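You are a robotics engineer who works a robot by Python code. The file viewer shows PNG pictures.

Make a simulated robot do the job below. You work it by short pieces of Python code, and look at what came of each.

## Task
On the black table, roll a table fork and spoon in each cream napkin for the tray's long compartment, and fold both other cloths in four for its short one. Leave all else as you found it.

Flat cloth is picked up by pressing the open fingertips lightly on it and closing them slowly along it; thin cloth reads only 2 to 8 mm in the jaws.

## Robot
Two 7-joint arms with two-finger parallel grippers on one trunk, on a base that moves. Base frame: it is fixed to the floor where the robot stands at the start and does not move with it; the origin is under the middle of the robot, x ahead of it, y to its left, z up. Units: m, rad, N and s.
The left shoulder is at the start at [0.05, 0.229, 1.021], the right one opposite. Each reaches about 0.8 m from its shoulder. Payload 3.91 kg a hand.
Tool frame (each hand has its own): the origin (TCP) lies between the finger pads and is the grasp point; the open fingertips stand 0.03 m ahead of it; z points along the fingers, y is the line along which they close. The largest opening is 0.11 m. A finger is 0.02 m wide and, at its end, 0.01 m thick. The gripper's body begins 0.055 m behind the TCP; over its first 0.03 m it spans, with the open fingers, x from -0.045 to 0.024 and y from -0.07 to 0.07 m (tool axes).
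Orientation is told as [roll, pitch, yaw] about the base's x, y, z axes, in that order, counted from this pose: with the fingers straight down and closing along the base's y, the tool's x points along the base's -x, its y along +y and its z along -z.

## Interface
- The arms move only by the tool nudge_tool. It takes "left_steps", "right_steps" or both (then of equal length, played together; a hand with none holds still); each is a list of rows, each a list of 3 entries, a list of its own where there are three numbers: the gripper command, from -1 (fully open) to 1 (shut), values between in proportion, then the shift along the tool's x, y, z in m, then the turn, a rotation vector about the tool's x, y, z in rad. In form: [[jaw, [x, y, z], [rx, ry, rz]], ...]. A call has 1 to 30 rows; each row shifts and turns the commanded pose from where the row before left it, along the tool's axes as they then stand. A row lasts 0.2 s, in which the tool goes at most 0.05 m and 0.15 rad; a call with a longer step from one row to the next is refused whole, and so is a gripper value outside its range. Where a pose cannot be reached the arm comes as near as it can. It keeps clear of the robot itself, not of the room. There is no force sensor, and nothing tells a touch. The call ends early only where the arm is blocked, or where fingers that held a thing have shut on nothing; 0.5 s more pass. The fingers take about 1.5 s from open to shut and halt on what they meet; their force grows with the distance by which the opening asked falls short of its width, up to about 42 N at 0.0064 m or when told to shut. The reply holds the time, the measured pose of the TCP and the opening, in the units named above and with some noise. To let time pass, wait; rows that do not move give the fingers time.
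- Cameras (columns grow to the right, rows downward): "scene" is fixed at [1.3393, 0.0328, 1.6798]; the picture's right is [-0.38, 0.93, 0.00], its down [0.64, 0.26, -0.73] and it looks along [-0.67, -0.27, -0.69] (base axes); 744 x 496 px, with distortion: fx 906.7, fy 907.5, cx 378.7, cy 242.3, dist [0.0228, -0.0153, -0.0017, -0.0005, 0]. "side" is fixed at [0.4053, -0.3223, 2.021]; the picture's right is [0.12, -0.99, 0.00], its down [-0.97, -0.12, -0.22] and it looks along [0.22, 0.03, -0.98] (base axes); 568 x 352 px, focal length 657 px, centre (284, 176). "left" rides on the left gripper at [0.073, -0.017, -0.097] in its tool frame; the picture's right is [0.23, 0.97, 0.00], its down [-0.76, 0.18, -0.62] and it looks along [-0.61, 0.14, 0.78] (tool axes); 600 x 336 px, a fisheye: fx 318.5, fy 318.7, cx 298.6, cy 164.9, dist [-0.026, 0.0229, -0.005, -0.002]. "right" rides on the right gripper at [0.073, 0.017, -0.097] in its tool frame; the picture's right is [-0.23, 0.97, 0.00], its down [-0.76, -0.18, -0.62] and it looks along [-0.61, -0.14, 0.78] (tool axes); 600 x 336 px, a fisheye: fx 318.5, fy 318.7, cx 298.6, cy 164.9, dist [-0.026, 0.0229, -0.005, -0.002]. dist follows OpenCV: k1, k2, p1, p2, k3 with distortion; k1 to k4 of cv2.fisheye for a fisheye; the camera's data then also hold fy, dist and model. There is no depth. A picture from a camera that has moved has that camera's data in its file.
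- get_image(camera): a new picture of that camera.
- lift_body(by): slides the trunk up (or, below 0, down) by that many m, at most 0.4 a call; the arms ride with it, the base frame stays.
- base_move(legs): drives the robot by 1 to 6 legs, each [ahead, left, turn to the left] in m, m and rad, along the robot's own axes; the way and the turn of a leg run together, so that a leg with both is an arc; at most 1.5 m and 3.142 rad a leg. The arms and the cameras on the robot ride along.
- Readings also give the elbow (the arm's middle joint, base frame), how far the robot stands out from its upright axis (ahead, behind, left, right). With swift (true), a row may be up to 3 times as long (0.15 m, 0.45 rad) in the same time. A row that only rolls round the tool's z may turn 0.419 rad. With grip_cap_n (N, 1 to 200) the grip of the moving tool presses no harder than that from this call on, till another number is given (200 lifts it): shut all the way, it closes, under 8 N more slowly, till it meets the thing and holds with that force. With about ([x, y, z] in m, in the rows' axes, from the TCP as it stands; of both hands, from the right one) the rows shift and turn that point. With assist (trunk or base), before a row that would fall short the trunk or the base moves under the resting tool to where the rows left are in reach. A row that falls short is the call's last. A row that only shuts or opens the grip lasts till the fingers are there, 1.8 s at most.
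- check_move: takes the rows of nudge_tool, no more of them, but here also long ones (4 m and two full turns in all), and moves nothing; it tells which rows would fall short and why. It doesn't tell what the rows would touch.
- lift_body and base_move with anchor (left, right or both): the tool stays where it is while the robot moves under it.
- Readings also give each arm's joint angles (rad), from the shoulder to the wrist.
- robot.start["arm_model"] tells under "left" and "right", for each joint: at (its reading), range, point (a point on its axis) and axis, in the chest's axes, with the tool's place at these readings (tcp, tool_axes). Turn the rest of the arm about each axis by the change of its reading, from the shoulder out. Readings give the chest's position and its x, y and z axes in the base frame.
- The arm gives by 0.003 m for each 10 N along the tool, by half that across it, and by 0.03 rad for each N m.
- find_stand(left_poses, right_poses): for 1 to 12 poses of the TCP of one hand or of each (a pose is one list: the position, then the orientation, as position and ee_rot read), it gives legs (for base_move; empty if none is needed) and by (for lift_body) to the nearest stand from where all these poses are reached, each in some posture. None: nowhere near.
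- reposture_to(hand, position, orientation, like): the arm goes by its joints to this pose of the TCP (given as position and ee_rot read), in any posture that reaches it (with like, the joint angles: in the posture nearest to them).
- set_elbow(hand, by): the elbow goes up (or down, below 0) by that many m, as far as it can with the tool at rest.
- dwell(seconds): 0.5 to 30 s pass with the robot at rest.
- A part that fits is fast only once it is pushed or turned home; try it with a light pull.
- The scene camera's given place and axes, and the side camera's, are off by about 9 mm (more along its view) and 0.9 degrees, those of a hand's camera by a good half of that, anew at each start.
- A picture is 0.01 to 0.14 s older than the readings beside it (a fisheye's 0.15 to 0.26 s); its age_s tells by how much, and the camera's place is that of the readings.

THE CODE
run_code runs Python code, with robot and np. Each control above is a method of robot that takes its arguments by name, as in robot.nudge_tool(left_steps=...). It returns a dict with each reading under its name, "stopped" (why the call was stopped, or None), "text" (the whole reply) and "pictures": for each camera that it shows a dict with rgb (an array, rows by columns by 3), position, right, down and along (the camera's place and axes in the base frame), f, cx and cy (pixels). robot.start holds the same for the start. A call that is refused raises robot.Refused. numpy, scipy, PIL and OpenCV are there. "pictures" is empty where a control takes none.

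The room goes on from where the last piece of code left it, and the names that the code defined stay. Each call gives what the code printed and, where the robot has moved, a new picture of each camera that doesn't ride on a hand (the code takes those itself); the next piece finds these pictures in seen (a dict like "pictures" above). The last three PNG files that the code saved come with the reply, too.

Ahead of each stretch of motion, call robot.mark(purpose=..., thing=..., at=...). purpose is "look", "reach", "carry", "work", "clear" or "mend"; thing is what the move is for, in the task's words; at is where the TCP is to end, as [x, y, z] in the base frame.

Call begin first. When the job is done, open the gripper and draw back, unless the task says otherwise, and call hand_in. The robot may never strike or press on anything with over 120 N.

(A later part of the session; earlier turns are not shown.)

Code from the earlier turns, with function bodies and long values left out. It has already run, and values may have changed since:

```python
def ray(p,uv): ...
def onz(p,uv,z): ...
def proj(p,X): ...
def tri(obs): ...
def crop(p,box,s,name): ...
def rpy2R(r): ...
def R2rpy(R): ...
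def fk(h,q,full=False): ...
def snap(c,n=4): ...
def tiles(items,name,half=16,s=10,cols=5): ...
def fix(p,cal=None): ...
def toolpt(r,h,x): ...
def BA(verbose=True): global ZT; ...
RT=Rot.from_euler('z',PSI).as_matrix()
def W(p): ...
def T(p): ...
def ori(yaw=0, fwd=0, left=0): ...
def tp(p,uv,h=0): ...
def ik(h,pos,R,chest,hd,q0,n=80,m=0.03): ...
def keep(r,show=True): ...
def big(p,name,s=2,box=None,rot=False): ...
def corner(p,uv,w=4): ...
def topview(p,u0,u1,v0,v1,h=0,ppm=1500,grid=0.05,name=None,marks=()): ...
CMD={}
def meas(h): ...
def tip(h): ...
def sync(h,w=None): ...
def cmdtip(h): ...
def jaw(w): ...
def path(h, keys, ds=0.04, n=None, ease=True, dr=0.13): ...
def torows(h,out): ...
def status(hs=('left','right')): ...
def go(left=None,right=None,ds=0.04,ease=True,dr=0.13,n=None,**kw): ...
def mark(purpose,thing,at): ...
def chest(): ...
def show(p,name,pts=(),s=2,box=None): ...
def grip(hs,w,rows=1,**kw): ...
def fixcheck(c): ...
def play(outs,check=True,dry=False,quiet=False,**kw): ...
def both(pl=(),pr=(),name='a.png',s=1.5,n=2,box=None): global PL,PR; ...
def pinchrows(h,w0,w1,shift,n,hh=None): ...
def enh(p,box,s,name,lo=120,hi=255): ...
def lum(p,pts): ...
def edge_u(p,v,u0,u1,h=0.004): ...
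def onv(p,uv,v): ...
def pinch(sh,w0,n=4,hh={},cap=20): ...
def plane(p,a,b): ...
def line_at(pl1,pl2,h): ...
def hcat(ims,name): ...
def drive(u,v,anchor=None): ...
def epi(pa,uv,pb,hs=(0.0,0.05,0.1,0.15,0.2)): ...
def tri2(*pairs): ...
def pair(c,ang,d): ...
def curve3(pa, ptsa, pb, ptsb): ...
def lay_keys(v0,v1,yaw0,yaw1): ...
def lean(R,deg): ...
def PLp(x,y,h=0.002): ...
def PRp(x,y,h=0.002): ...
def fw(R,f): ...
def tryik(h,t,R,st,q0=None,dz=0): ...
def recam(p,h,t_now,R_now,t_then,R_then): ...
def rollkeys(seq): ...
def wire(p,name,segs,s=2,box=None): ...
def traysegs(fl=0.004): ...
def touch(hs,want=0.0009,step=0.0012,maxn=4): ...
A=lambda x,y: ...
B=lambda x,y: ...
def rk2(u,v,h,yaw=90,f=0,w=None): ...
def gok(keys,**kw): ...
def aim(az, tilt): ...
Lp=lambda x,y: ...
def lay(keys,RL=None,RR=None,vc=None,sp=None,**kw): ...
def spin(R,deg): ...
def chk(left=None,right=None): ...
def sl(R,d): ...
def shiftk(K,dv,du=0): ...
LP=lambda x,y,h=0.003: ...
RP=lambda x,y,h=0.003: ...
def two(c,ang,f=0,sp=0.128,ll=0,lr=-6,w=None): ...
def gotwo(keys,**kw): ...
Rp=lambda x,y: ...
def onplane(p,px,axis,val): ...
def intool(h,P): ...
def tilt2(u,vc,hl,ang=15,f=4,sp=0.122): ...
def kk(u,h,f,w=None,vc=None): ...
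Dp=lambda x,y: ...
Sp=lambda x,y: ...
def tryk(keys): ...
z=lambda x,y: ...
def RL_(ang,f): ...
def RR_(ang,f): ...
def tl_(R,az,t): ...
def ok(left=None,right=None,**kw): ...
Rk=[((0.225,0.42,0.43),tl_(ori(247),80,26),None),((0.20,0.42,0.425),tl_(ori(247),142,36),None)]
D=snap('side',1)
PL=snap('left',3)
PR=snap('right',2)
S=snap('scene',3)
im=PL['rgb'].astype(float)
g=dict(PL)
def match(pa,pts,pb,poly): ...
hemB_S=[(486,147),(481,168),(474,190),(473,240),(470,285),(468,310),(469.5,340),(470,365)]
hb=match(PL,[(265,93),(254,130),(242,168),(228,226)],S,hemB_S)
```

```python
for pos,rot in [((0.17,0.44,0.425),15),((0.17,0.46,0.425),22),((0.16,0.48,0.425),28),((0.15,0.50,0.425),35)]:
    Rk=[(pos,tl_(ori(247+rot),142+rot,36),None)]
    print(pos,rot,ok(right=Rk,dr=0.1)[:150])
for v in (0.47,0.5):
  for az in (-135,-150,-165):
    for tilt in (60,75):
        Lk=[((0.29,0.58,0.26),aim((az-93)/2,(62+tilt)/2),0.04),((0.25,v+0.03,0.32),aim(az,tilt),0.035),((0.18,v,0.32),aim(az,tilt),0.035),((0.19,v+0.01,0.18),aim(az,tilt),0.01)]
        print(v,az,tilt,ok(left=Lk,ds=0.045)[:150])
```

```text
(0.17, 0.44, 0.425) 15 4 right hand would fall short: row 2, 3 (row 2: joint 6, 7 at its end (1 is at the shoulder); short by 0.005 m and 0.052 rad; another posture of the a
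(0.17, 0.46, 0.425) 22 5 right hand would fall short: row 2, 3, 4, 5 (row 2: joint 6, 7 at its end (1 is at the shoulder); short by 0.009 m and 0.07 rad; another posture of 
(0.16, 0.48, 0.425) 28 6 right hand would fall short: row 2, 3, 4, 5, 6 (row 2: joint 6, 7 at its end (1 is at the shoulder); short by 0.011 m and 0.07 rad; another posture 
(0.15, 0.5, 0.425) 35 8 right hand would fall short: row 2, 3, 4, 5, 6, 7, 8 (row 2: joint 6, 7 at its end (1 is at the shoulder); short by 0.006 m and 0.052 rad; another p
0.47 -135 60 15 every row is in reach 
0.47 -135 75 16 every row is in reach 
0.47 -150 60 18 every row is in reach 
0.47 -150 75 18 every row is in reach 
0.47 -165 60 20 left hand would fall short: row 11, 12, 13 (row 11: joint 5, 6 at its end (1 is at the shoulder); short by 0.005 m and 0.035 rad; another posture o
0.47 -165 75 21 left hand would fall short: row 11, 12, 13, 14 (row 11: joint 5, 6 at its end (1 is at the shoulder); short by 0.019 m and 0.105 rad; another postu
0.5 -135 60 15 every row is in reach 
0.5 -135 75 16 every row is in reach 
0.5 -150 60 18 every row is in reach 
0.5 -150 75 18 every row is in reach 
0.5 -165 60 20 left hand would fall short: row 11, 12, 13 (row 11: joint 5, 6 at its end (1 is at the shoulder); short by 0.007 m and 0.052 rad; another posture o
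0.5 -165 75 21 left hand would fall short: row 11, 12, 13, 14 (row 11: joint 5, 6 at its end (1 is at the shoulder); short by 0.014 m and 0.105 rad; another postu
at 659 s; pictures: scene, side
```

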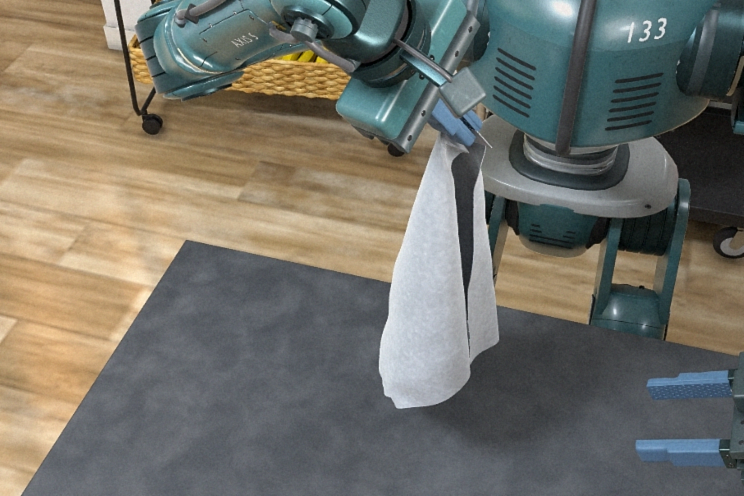

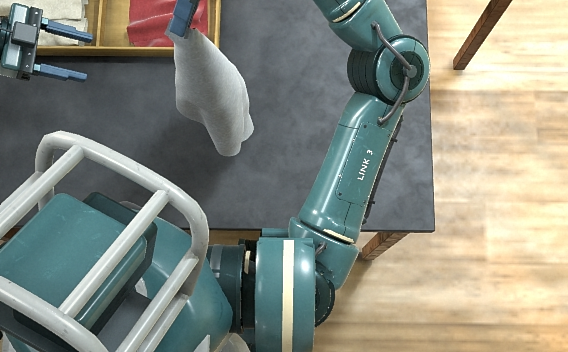

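```python
mark('reach','grey cloth (neighbouring corner, down its hem)',(0.222,0.455,0.18))
Lk=[((0.285,0.545,0.26),aim(-125,66),0.048),((0.243,0.464,0.315),aim(-150,70),0.04)]
print(ok(left=Lk,ds=0.03,dr=0.11))
go(left=Lk,ds=0.03,dr=0.11)
PL=snap('left',2);S=snap('scene',2)
show(PL,'l.png',[tuple(x) for x in hb],s=2);show(S,'s.png',s=4,box=(370,100,620,420))
```

```text
11 every row is in reach 
t 662.0 rows 11
left tip [0.2432 0.464  0.3147] meas-cmd mm [ 0.2 -0.  -0.3] rot [-0.003  0.001 -0.003] w 0.0399 q [1.456, 0.12, -1.105, 0.878, 2.485, -2.0, -1.435]
at 662 s; pictures: scene, side, l.png, s.png
```

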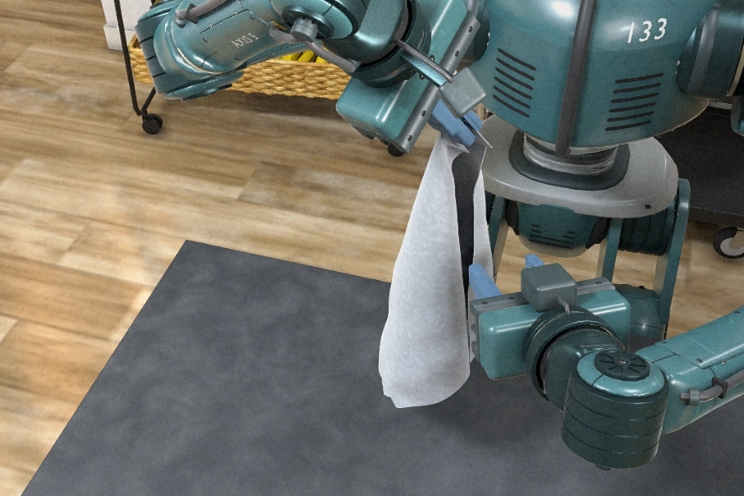

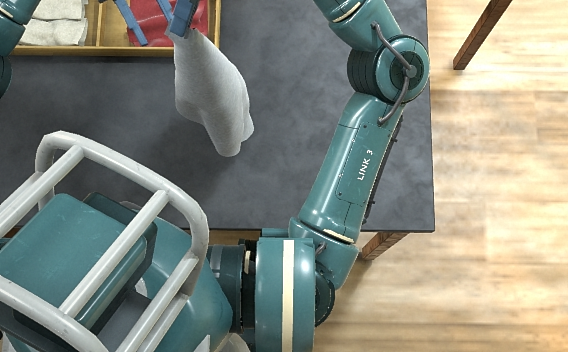

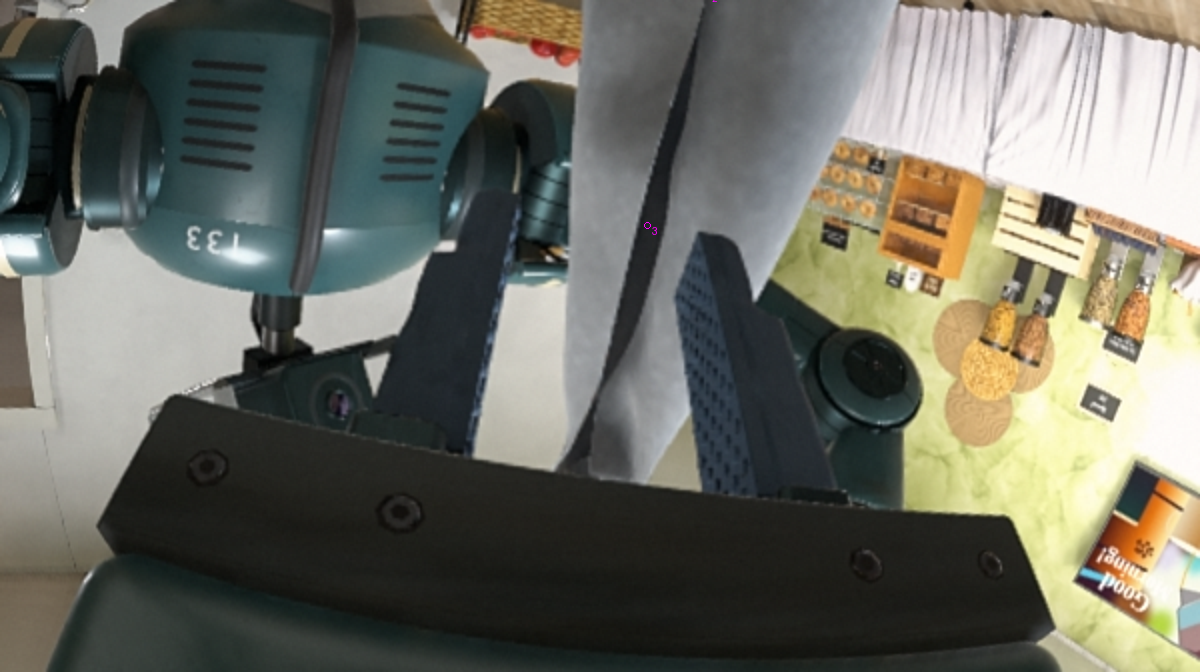

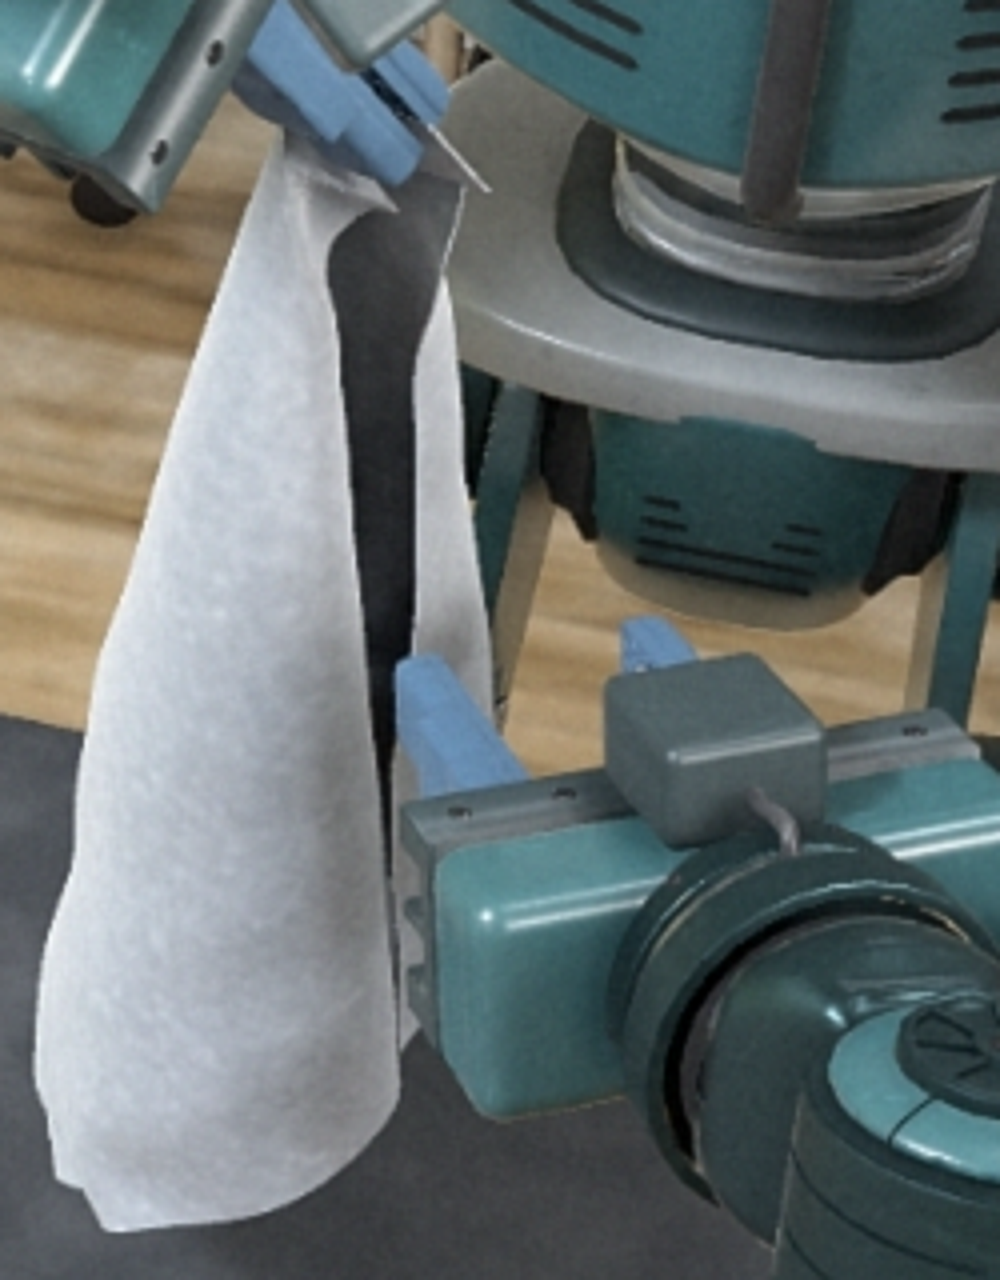

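```python
hemB_S=[(486,147),(481,168),(474,190),(473,240),(470,285),(468,310),(469.5,340),(470,365)]
hb2=match(PL,[(351,2),(337,45),(326,85),(318,120),(308,160),(301,188)],S,hemB_S)
for x in hb2: print(intool('left',x))
print('A hem');ha=match(PL,[(335,90),(332,120),(322,158),(308,185)],S,[(452.5,165),(455,190),(458,225),(461,255),(466,295)])
for x in ha: print(intool('left',x))
```

```text
(351, 2) (array([0.2275, 0.4362, 0.246 ]), [0.0001, 0.0001])
(337, 45) (array([0.2219, 0.4348, 0.2715]), [0.0002, 0.0002])
(326, 85) (array([0.2194, 0.4339, 0.2953]), [0.0001, 0.0001])
(318, 120) (array([0.2189, 0.4335, 0.3163]), [0.0, 0.0])
(308, 160) (array([0.2161, 0.4316, 0.3423]), [0.0, 0.0])
(301, 188) (array([0.214 , 0.4301, 0.3622]), [0.0001, 0.0001])
[0.0554 0.0161 0.0492]
[0.0295 0.0146 0.0457]
[0.0062 0.0142 0.0401]
[-0.0138  0.0144  0.0335]
[-0.0394  0.0147  0.0279]
[-0.0589  0.015   0.0235]
A hem
(335, 90) (array([0.2156, 0.4228, 0.2973]), [0.0, 0.0])
(332, 120) (array([0.2166, 0.4206, 0.3158]), [0.0, 0.0])
(322, 158) (array([0.2095, 0.4148, 0.3434]), [0.0001, 0.0001])
(308, 185) (array([0.1925, 0.4064, 0.3711]), [0.0, 0.0])
[0.0013 0.022  0.0477]
[-0.0161  0.0244  0.0416]
[-0.0452  0.026   0.0408]
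[-0.0776  0.0249  0.0491]
at 662 s; pictures: none, as the robot has not moved
```

```python
def tshift(h,d):
    R=CMD[h][1];return tuple(cmdtip(h)+RT.T@(R@np.array(d,float)))
p=tshift('left',(-0.004,-0.0035,0.064));print(p)
print(ok(left=[(p,None,0.04)],ds=0.014))
go(left=[(p,None,0.04)],ds=0.014)
PL=snap('left',2);S=snap('scene',2);D=snap('side',2)
show(PL,'l.png',s=2);show(S,'s.png',s=4,box=(370,100,620,420))
```

```text
(np.float64(0.18798215586273598), np.float64(0.43627688476144505), np.float64(0.2968694813103007))
6 every row is in reach 
t 663.6 rows 6
left tip [0.1882 0.4363 0.2968] meas-cmd mm [ 0.2  0.1 -0.1] rot [-0.003  0.002 -0.002] w 0.0399 q [1.365, 0.194, -1.124, 1.211, 2.496, -1.784, -1.332]
at 665 s; pictures: scene, side, l.png, s.png
```

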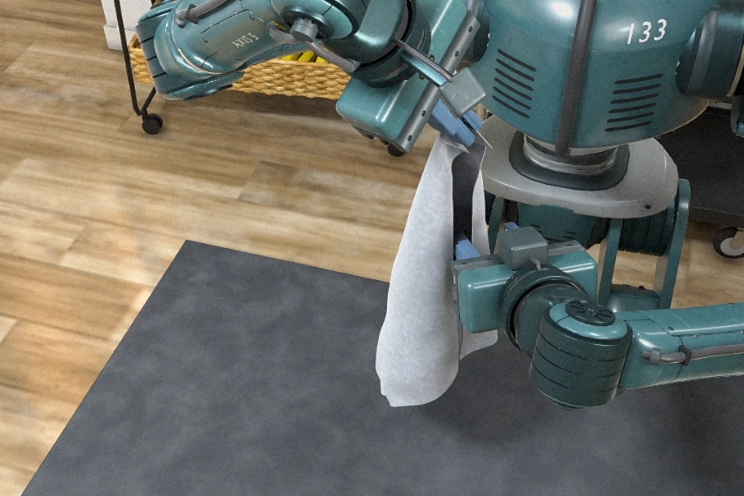

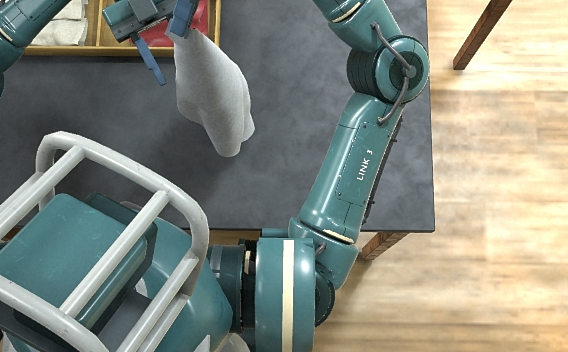

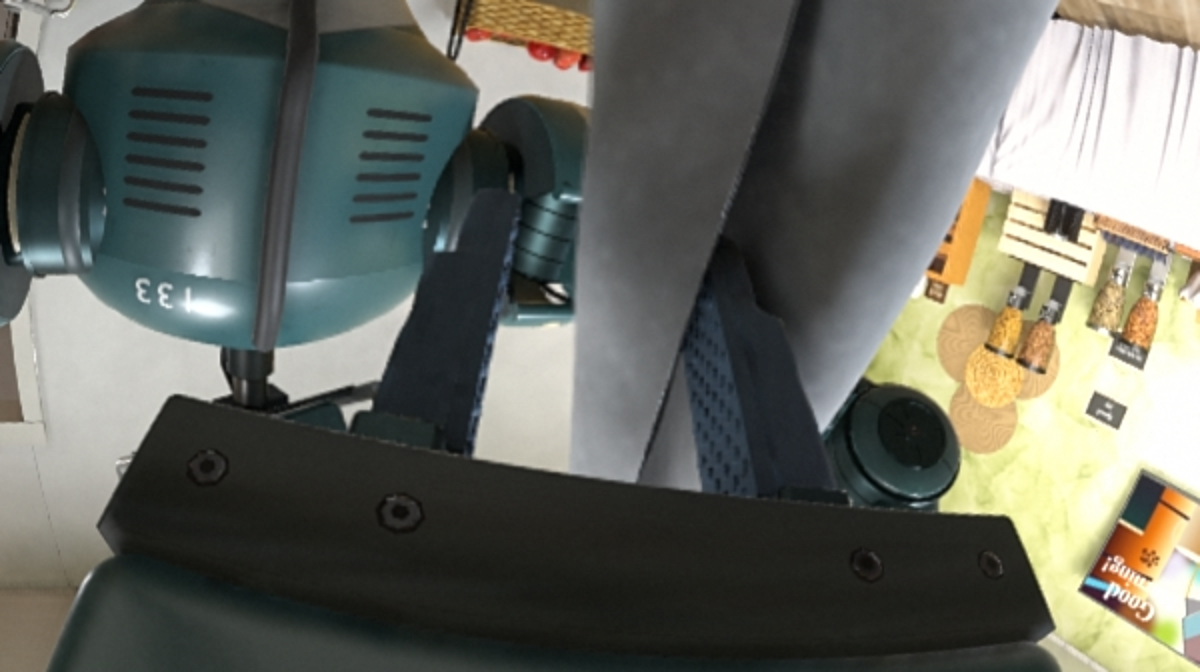

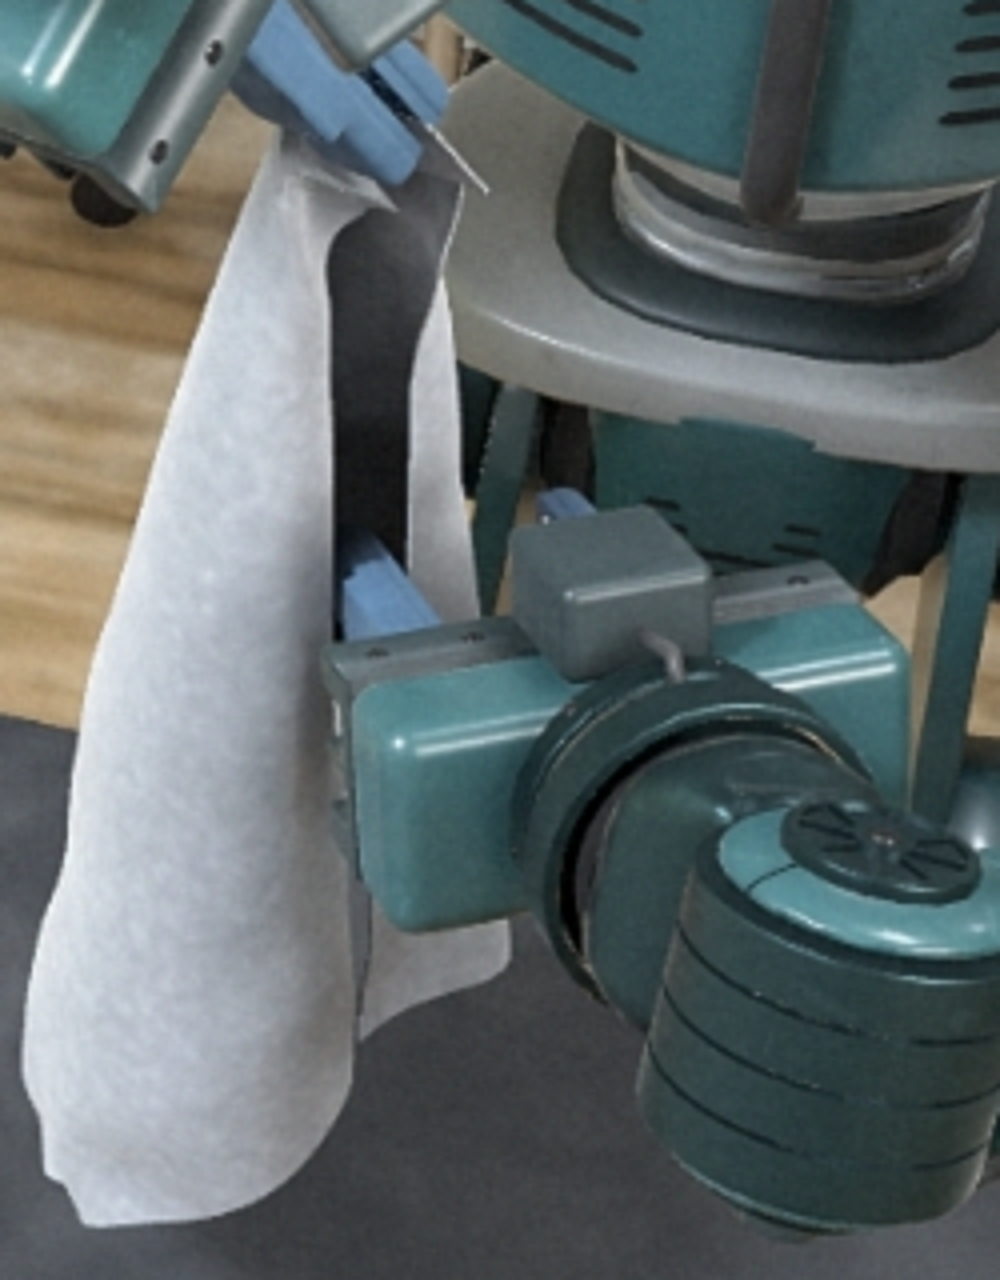

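```python
Lk=[((0.189,0.445,0.245),None,0.032),((0.195,0.456,0.20),None,0.025)]
go(left=Lk,ds=0.014)
PL=snap('left',2);S=snap('scene',2);D=snap('side',2)
show(PL,'l.png',s=2);show(S,'s.png',s=4,box=(370,130,620,450));show(D,'d.png',s=5,box=(100,0,280,170))
```

```text
t 667.6 rows 9
left tip [0.1947 0.4566 0.2008] meas-cmd mm [-0.3  0.6  0.8] rot [-0.004  0.002 -0.001] w 0.0257 q [1.21, 0.241, -1.178, 1.189, 2.375, -1.799, -1.513]
at 668 s; pictures: scene, side, l.png, s.png, d.png
```

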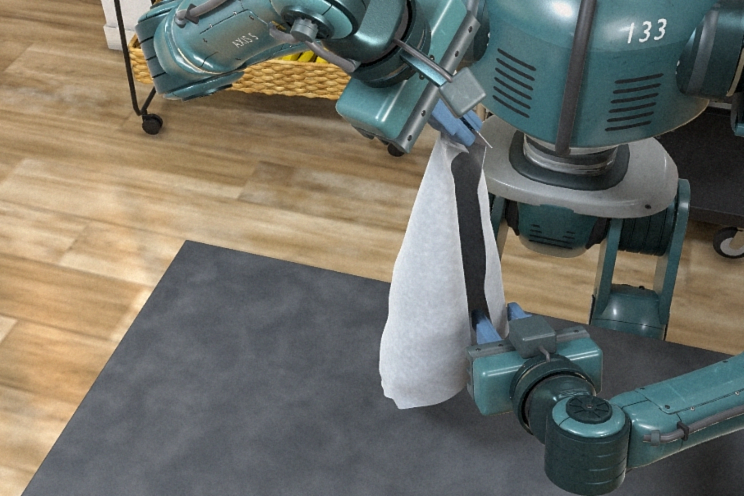

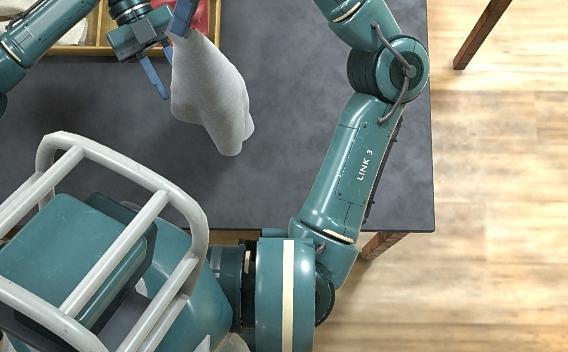

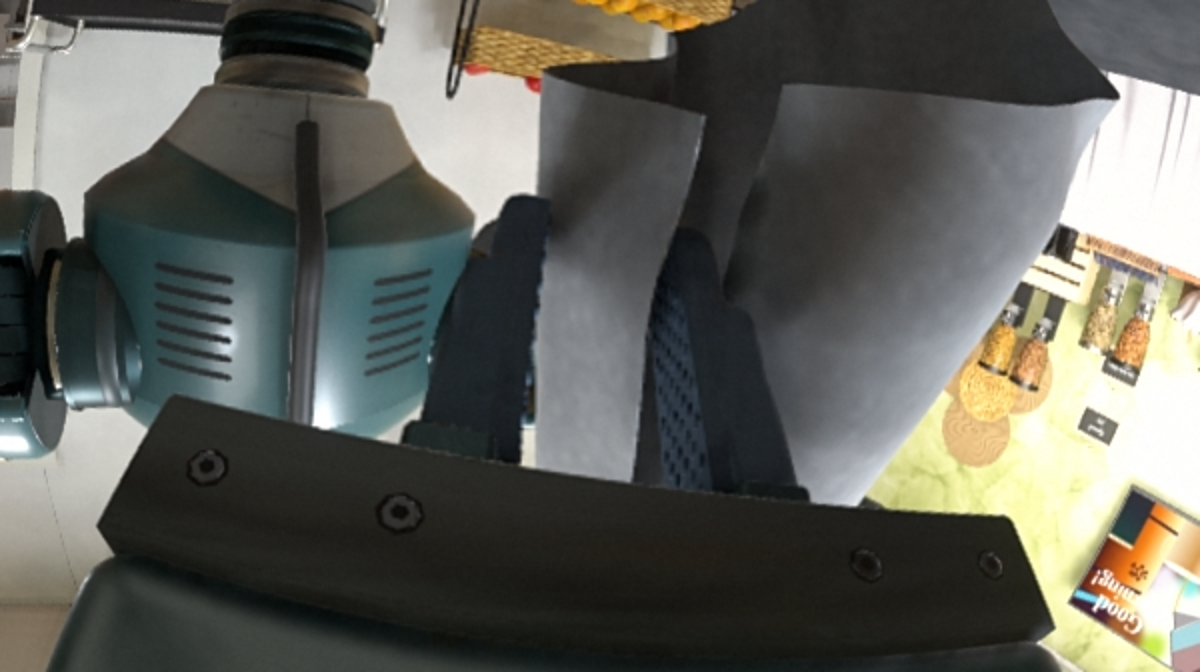

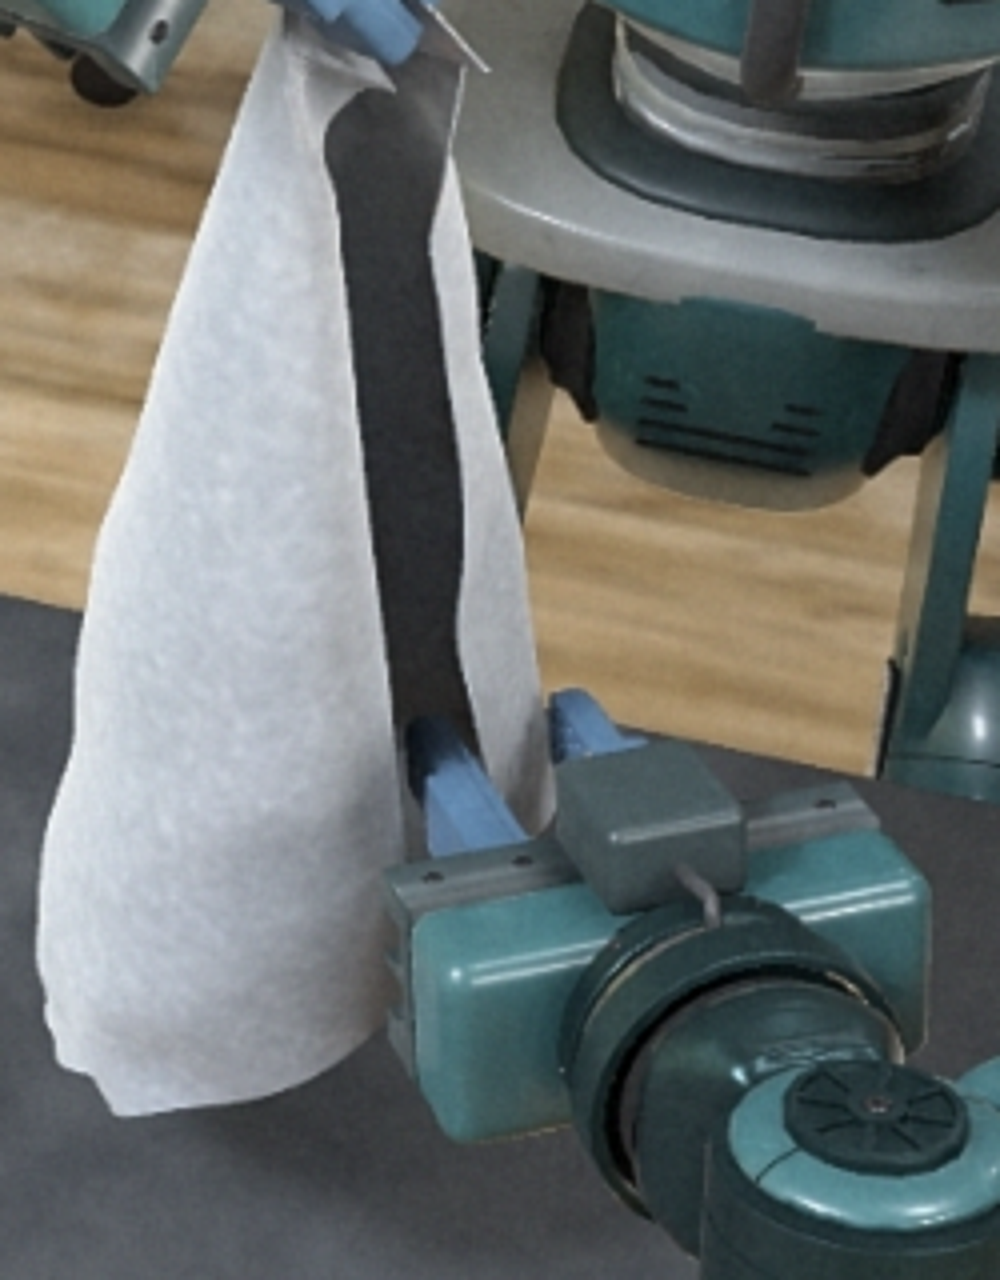

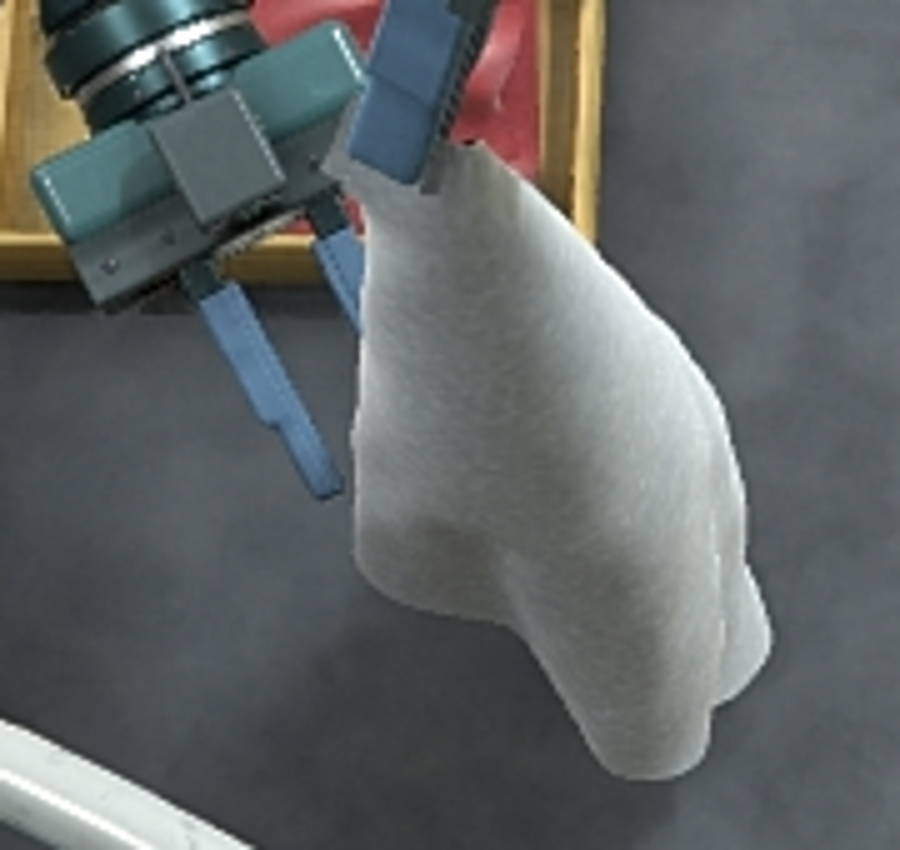

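```python
def ray_tool(p,h,px,y):
    a=intool(h,tp(p,px,0.0)[0]);c=intool(h,T(np.array(fix(p)['position'])))
    d=a-c;return (c+d*(y-c[1])/d[1]).round(4)
def ray_tool_z(p,h,px,z):
    c=T(np.array(fix(p)['position']));best=None
    a=intool(h,onplane(p,px,0,c[0]-0.1));c=intool(h,c);d=a-c;return (c+d*(z-c[2])/d[2]).round(4)
for px in [(352,58),(343,105),(333,130),(324,165),(318,235),(270,36)]:
    print(px,[ray_tool_z(PL,'left',px,z) for z in (-0.04,-0.03,-0.02,-0.01,0.0)])
hemB_S=[(478,190),(480,230),(485.5,265),(484,290),(489,318),(493,332)]
h3=match(PL,[(333,130),(324,165),(320,200),(318,235)],S,hemB_S)
for x in h3: print(intool('left',x))
```

```text
(352, 58) [array([ 0.0493,  0.004 , -0.04  ]), array([ 0.0464,  0.0065, -0.03  ]), array([ 0.0434,  0.0091, -0.02  ]), array([ 0.0405,  0.0116, -0.01  ]), array([0.0375, 0.0141, 0.    ])]
(343, 105) [array([ 0.0338,  0.0059, -0.04  ]), array([ 0.0291,  0.0087, -0.03  ]), array([ 0.0244,  0.0115, -0.02  ]), array([ 0.0196,  0.0142, -0.01  ]), array([0.0149, 0.017 , 0.    ])]
(333, 130) [array([ 0.0243,  0.0055, -0.04  ]), array([ 0.0184,  0.0082, -0.03  ]), array([ 0.0126,  0.0109, -0.02  ]), array([ 0.0068,  0.0136, -0.01  ]), array([0.001 , 0.0163, 0.    ])]
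(324, 165) [array([ 0.0097,  0.0066, -0.04  ]), array([ 0.0022,  0.0094, -0.03  ]), array([-0.0053,  0.0122, -0.02  ]), array([-0.0128,  0.0151, -0.01  ]), array([-0.0203,  0.0179,  0.    ])]
(318, 235) [array([-0.0281,  0.0148, -0.04  ]), array([-0.04  ,  0.0186, -0.03  ]), array([-0.0518,  0.0224, -0.02  ]), array([-0.0637,  0.0262, -0.01  ]), array([-0.0755,  0.03  ,  0.    ])]
(270, 36) [array([ 0.0504, -0.0201, -0.04  ]), array([ 0.0475, -0.0204, -0.03  ]), array([ 0.0447, -0.0206, -0.02  ]), array([ 0.0419, -0.0208, -0.01  ]), array([ 0.039 , -0.0211,  0.    ])]
(333, 130) (array([0.2175, 0.4593, 0.1971]), [0.0025, 0.0025])
(324, 165) (array([0.221 , 0.4597, 0.2103]), [0.0, 0.0])
(320, 200) (array([0.2179, 0.4539, 0.2283]), [0.0, 0.0])
(318, 235) (array([0.2193, 0.4505, 0.2465]), [0.0, 0.0])
[ 0.0106  0.009  -0.0186]
[-0.0007  0.0105 -0.0261]
[-0.0195  0.014  -0.0269]
[-0.0368  0.0177 -0.0327]
at 668 s; pictures: none, as the robot has not moved
```

```python
p=tshift('left',(0.026,0.0,0.001))
go(left=[(p,None,0.014)],n=3)
play({'left':pinchrows('left',0.014,0.0,(0,0,0),1)},grip_cap_n=200)
PL=snap('left',2);show(PL,'l.png',s=2)
```

```text
t 668.8 rows 3
left tip [0.2017 0.4598 0.1758] meas-cmd mm [-0.1 -0.1  0.5] rot [-0.004  0.002  0.001] w 0.0139 q [1.192, 0.232, -1.213, 1.126, 2.354, -1.812, -1.588]
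t 674.3 rows 1
left tip [0.2017 0.4598 0.1759] meas-cmd mm [-0.1 -0.1  0.6] rot [-0.004  0.002  0.001] w 0.0017 q [1.192, 0.232, -1.213, 1.127, 2.354, -1.812, -1.587]
at 674 s; pictures: scene, side, l.png
```

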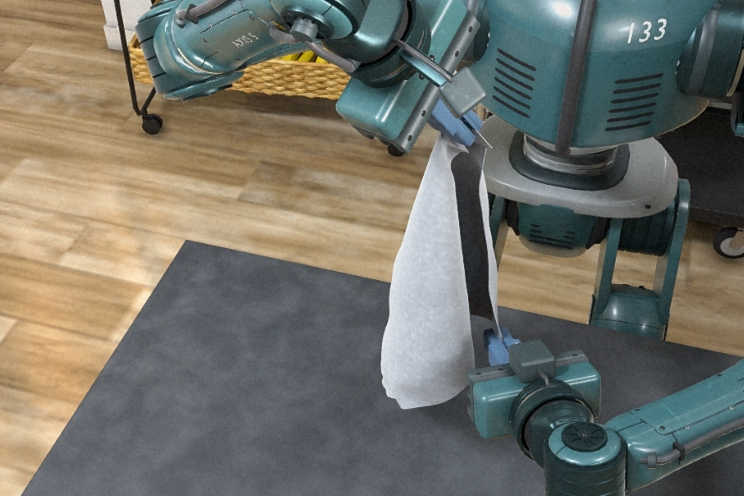

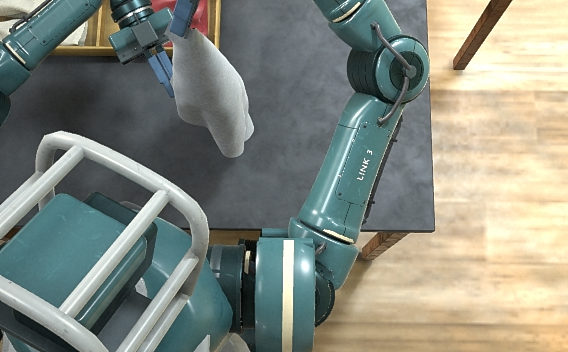

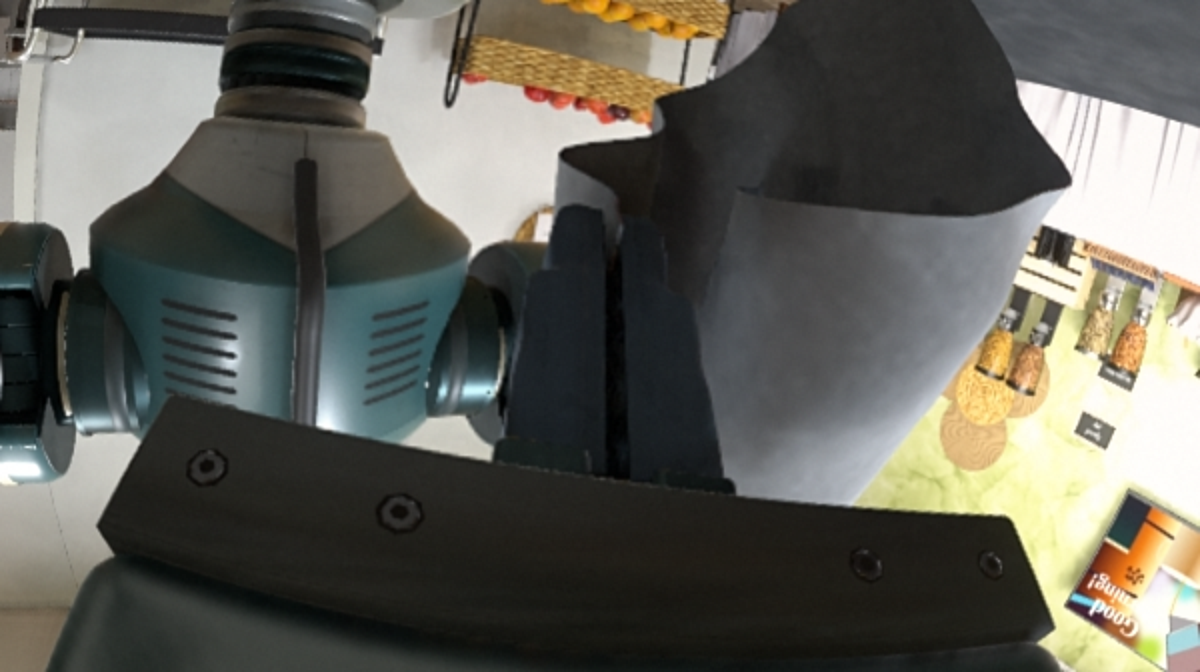

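```python
Rp=[(0.225,0.385,0.43),(0.255,0.34,0.405),(0.285,0.307,0.34)]
th=[35,62,90];sp=0.243
RRs=[tl_(ori(230),110,28),tl_(ori(210),55,22),tl_(ori(192),5,22)]
RLs=[aim(-120,50),fw(aim(-97,26),8),fw(ori(-90),15)]
Rk=[(p,R,None) for p,R in zip(Rp,RRs)]
Lk=[((p[0],p[1]+sp*np.sin(np.radians(t)),p[2]-sp*np.cos(np.radians(t))),R,None) for p,t,R in zip(Rp,th,RLs)]
print(ok(left=Lk,right=Rk,ds=0.02,dr=0.09))
def spacing(Lk,Rk,ds,dr):
    N=max(len(path(h,k,ds,None,True,dr)) for h,k in (('left',Lk),('right',Rk)))
    a=path('left',Lk,ds,N,True,dr);b=path('right',Rk,ds,N,True,dr)
    return np.array([np.linalg.norm((x[0]+0.03*x[1][:,2])-(y[0]+0.03*y[1][:,2])) for x,y in zip(a,b)]).round(3)
print(spacing(Lk,Rk,0.02,0.09))
```

```text
21 every row is in reach 
[0.252 0.25  0.248 0.247 0.247 0.247 0.247 0.246 0.246 0.246 0.246 0.246 0.246 0.246 0.244 0.242 0.241 0.24  0.241 0.242 0.243]
at 674 s; pictures: scene, side
```

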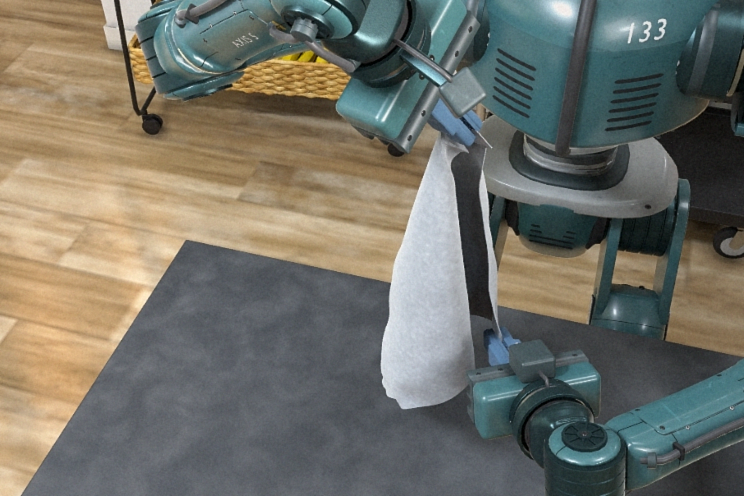

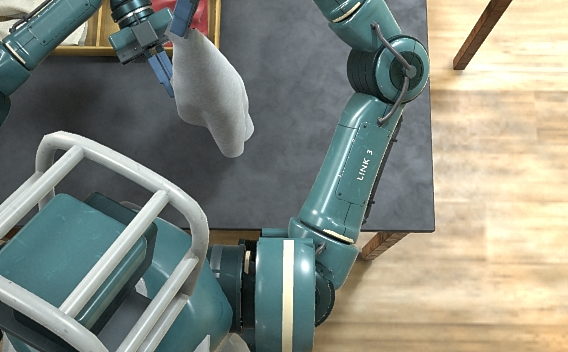

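```python
mark('work','grey cloth (spread it by two corners)',(0.285,0.43,0.34))
go(left=Lk,right=Rk,ds=0.02,dr=0.09)
keep(robot.dwell(seconds=0.8),False)
both(name='b.png',n=1);S=snap('scene',1);D=snap('side',1)
show(S,'s.png',s=2.4,box=(200,120,680,496))
```

```text
t 679.0 rows 21
left tip [0.2853 0.5505 0.3401] meas-cmd mm [0.3 0.5 0.1] rot [ 0.001 -0.     0.001] w 0.0017 q [1.962, 0.414, -1.393, 1.655, 1.709, -1.791, -0.3]
right tip [0.2856 0.307  0.3406] meas-cmd mm [0.6 0.  0.6] rot [-0.004 -0.002 -0.001] w 0.002 q [1.929, 0.806, -1.34, 1.901, 1.637, -1.751, -2.246]
at 681 s; pictures: scene, side, b.png, s.png
```

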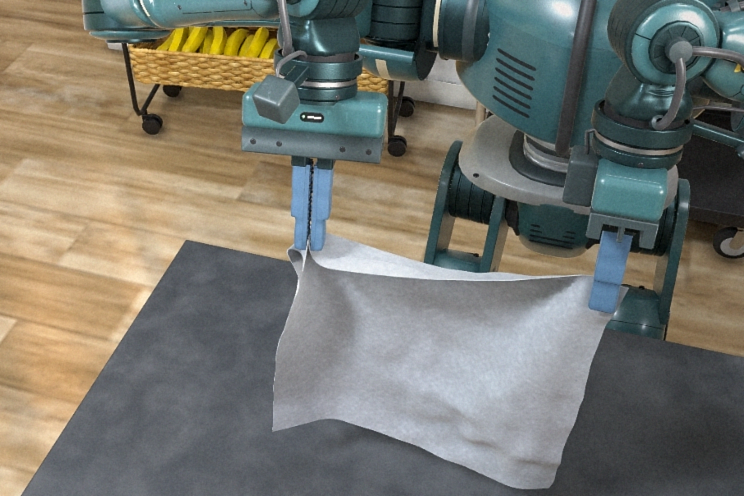

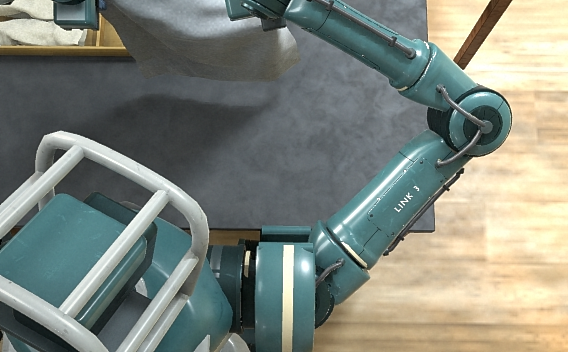

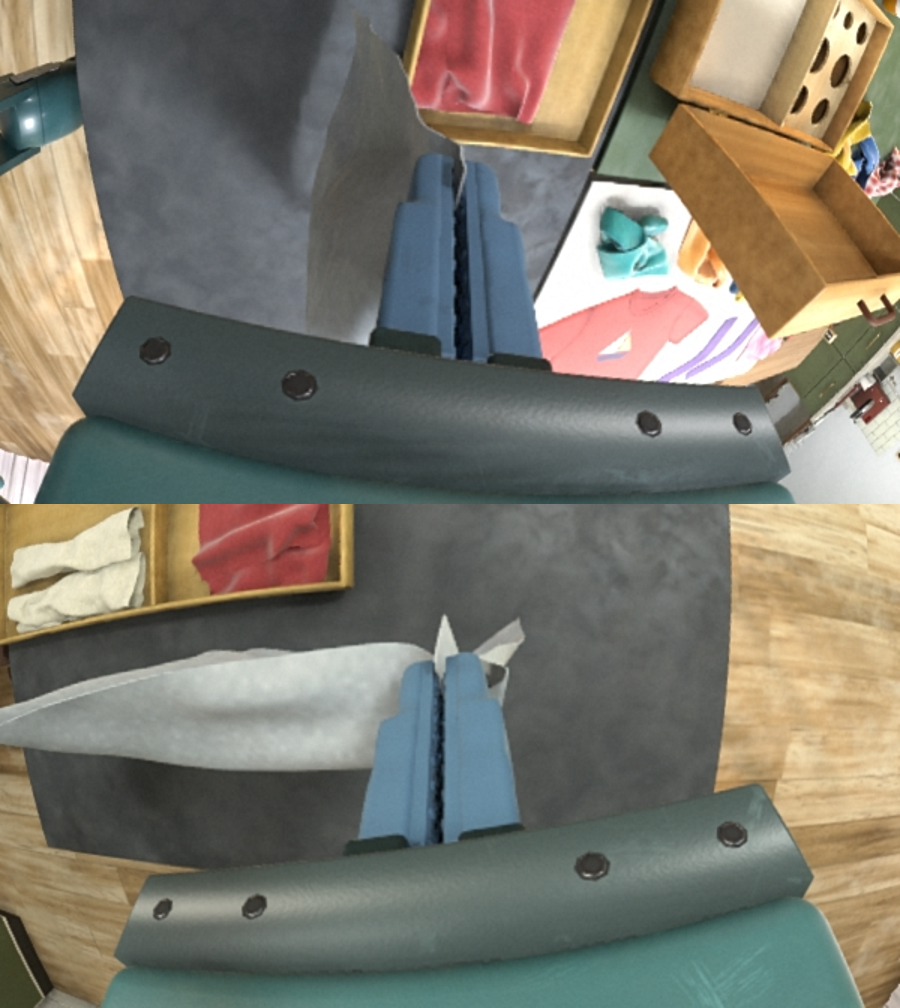

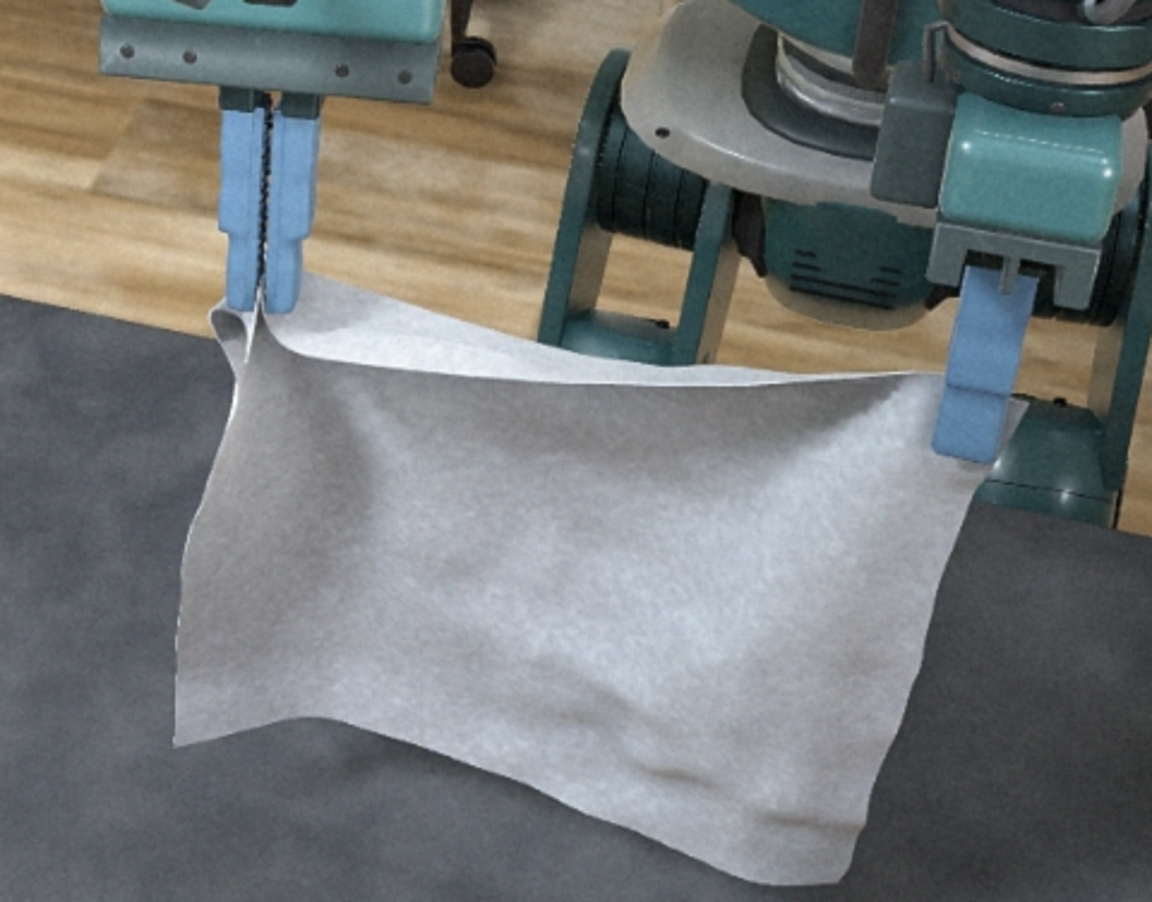

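```python
print('BL',tri2((S,(550.5,487)),(PL,(361/1.5,13/1.5))))
print('BR',tri2((S,(272.5,430.5)),(PR,(521/1.5,(619-504)/1.5))))
print('BL side',tri2((S,(550.5,487)),(D,(146,78))))
print('bottom mid',[tp(S,(420,447),h).round(3) for h in (0.04,0.06,0.08)],[tp(D,(230,81),h).round(3) for h in (0.04,0.06,0.08)])
print('TL corner',onplane(S,(628,287),0,0.278))
show(D,'d.png',s=4,box=(80,0,330,110))
```

```text
BL (array([0.287 , 0.544 , 0.0668]), [0.0007, 0.0007])
BR (array([0.3023, 0.2535, 0.0675]), [0.001, 0.001])
BL side (array([0.2762, 0.5445, 0.0489]), [0.0007, 0.0007])
bottom mid [array([[0.261, 0.404, 0.04 ]]), array([[0.274, 0.406, 0.06 ]]), array([[0.287, 0.409, 0.08 ]])] [array([[0.275, 0.386, 0.04 ]]), array([[0.268, 0.384, 0.06 ]]), array([[0.26 , 0.382, 0.08 ]])]
TL corner [0.278  0.5667 0.3577]
at 681 s; pictures: d.png
```

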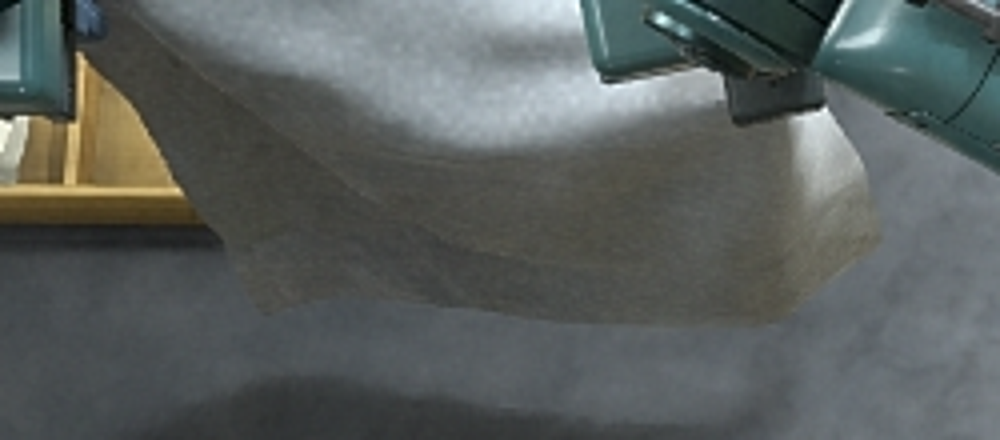

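```python
def gk(u,h,fl,fr,yr=184,vl=0.555,sp=0.245,dh=0):
    return ((u,vl,h),fw(ori(-90),fl),None),((u,vl-sp,h+dh),fw(ori(yr),fr),None)
K1=[gk(0.312,0.315,14,20,188),gk(0.308,0.287,13,18,186),gk(0.286,0.259,11,14),gk(0.23,0.20,6,8),gk(0.16,0.13,0,0,182)]
K2=[gk(0.195,0.115,-10,0,181),gk(0.24,0.075,-22,0,180),gk(0.272,0.034,-32,0,180),gk(0.295,0.013,-35,0,180)]
print(ok(left=[k[0] for k in K1+K2],right=[k[1] for k in K1+K2],ds=0.025))
```

```text
20 every row is in reach
at 681 s; pictures: scene, side
```

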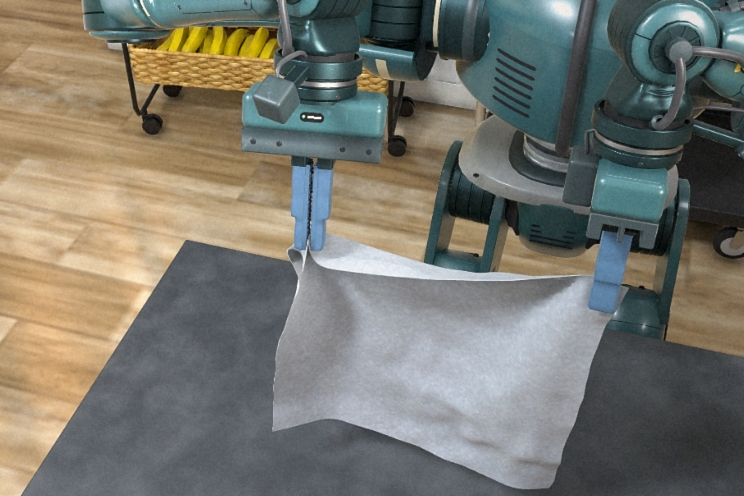

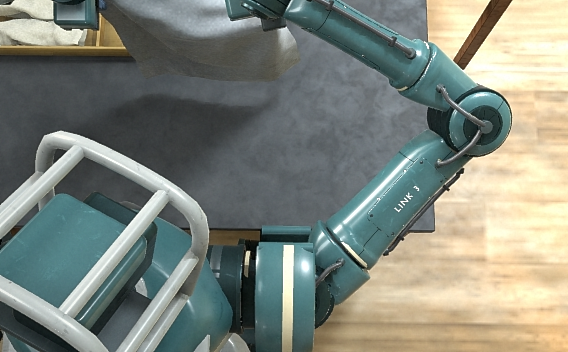

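```python
mark('work','grey cloth (first fold)',(0.295,0.43,0.013))
go(left=[k[0] for k in K1],right=[k[1] for k in K1],ds=0.02)
both(name='b.png',n=2);S=snap('scene',2);D=snap('side',2)
topview(D,0.10,0.38,0.2,0.62,h=0.002,ppm=2400,grid=0.02,name='t.png')
```

```text
t 684.5 rows 16
left tip [0.1593 0.5554 0.1306] meas-cmd mm [-0.7  0.4  0.6] rot [-0.005  0.003  0.001] w 0.0017 q [1.616, 0.534, -1.593, 2.143, 1.606, -1.545, 0.042]
right tip [0.1604 0.3092 0.1299] meas-cmd mm [ 0.4 -0.8 -0.1] rot [-0.004 -0.005  0.   ] w 0.002 q [1.585, 0.934, -1.566, 2.285, 1.583, -1.58, -1.827]
at 685 s; pictures: scene, side, b.png, t.png
```

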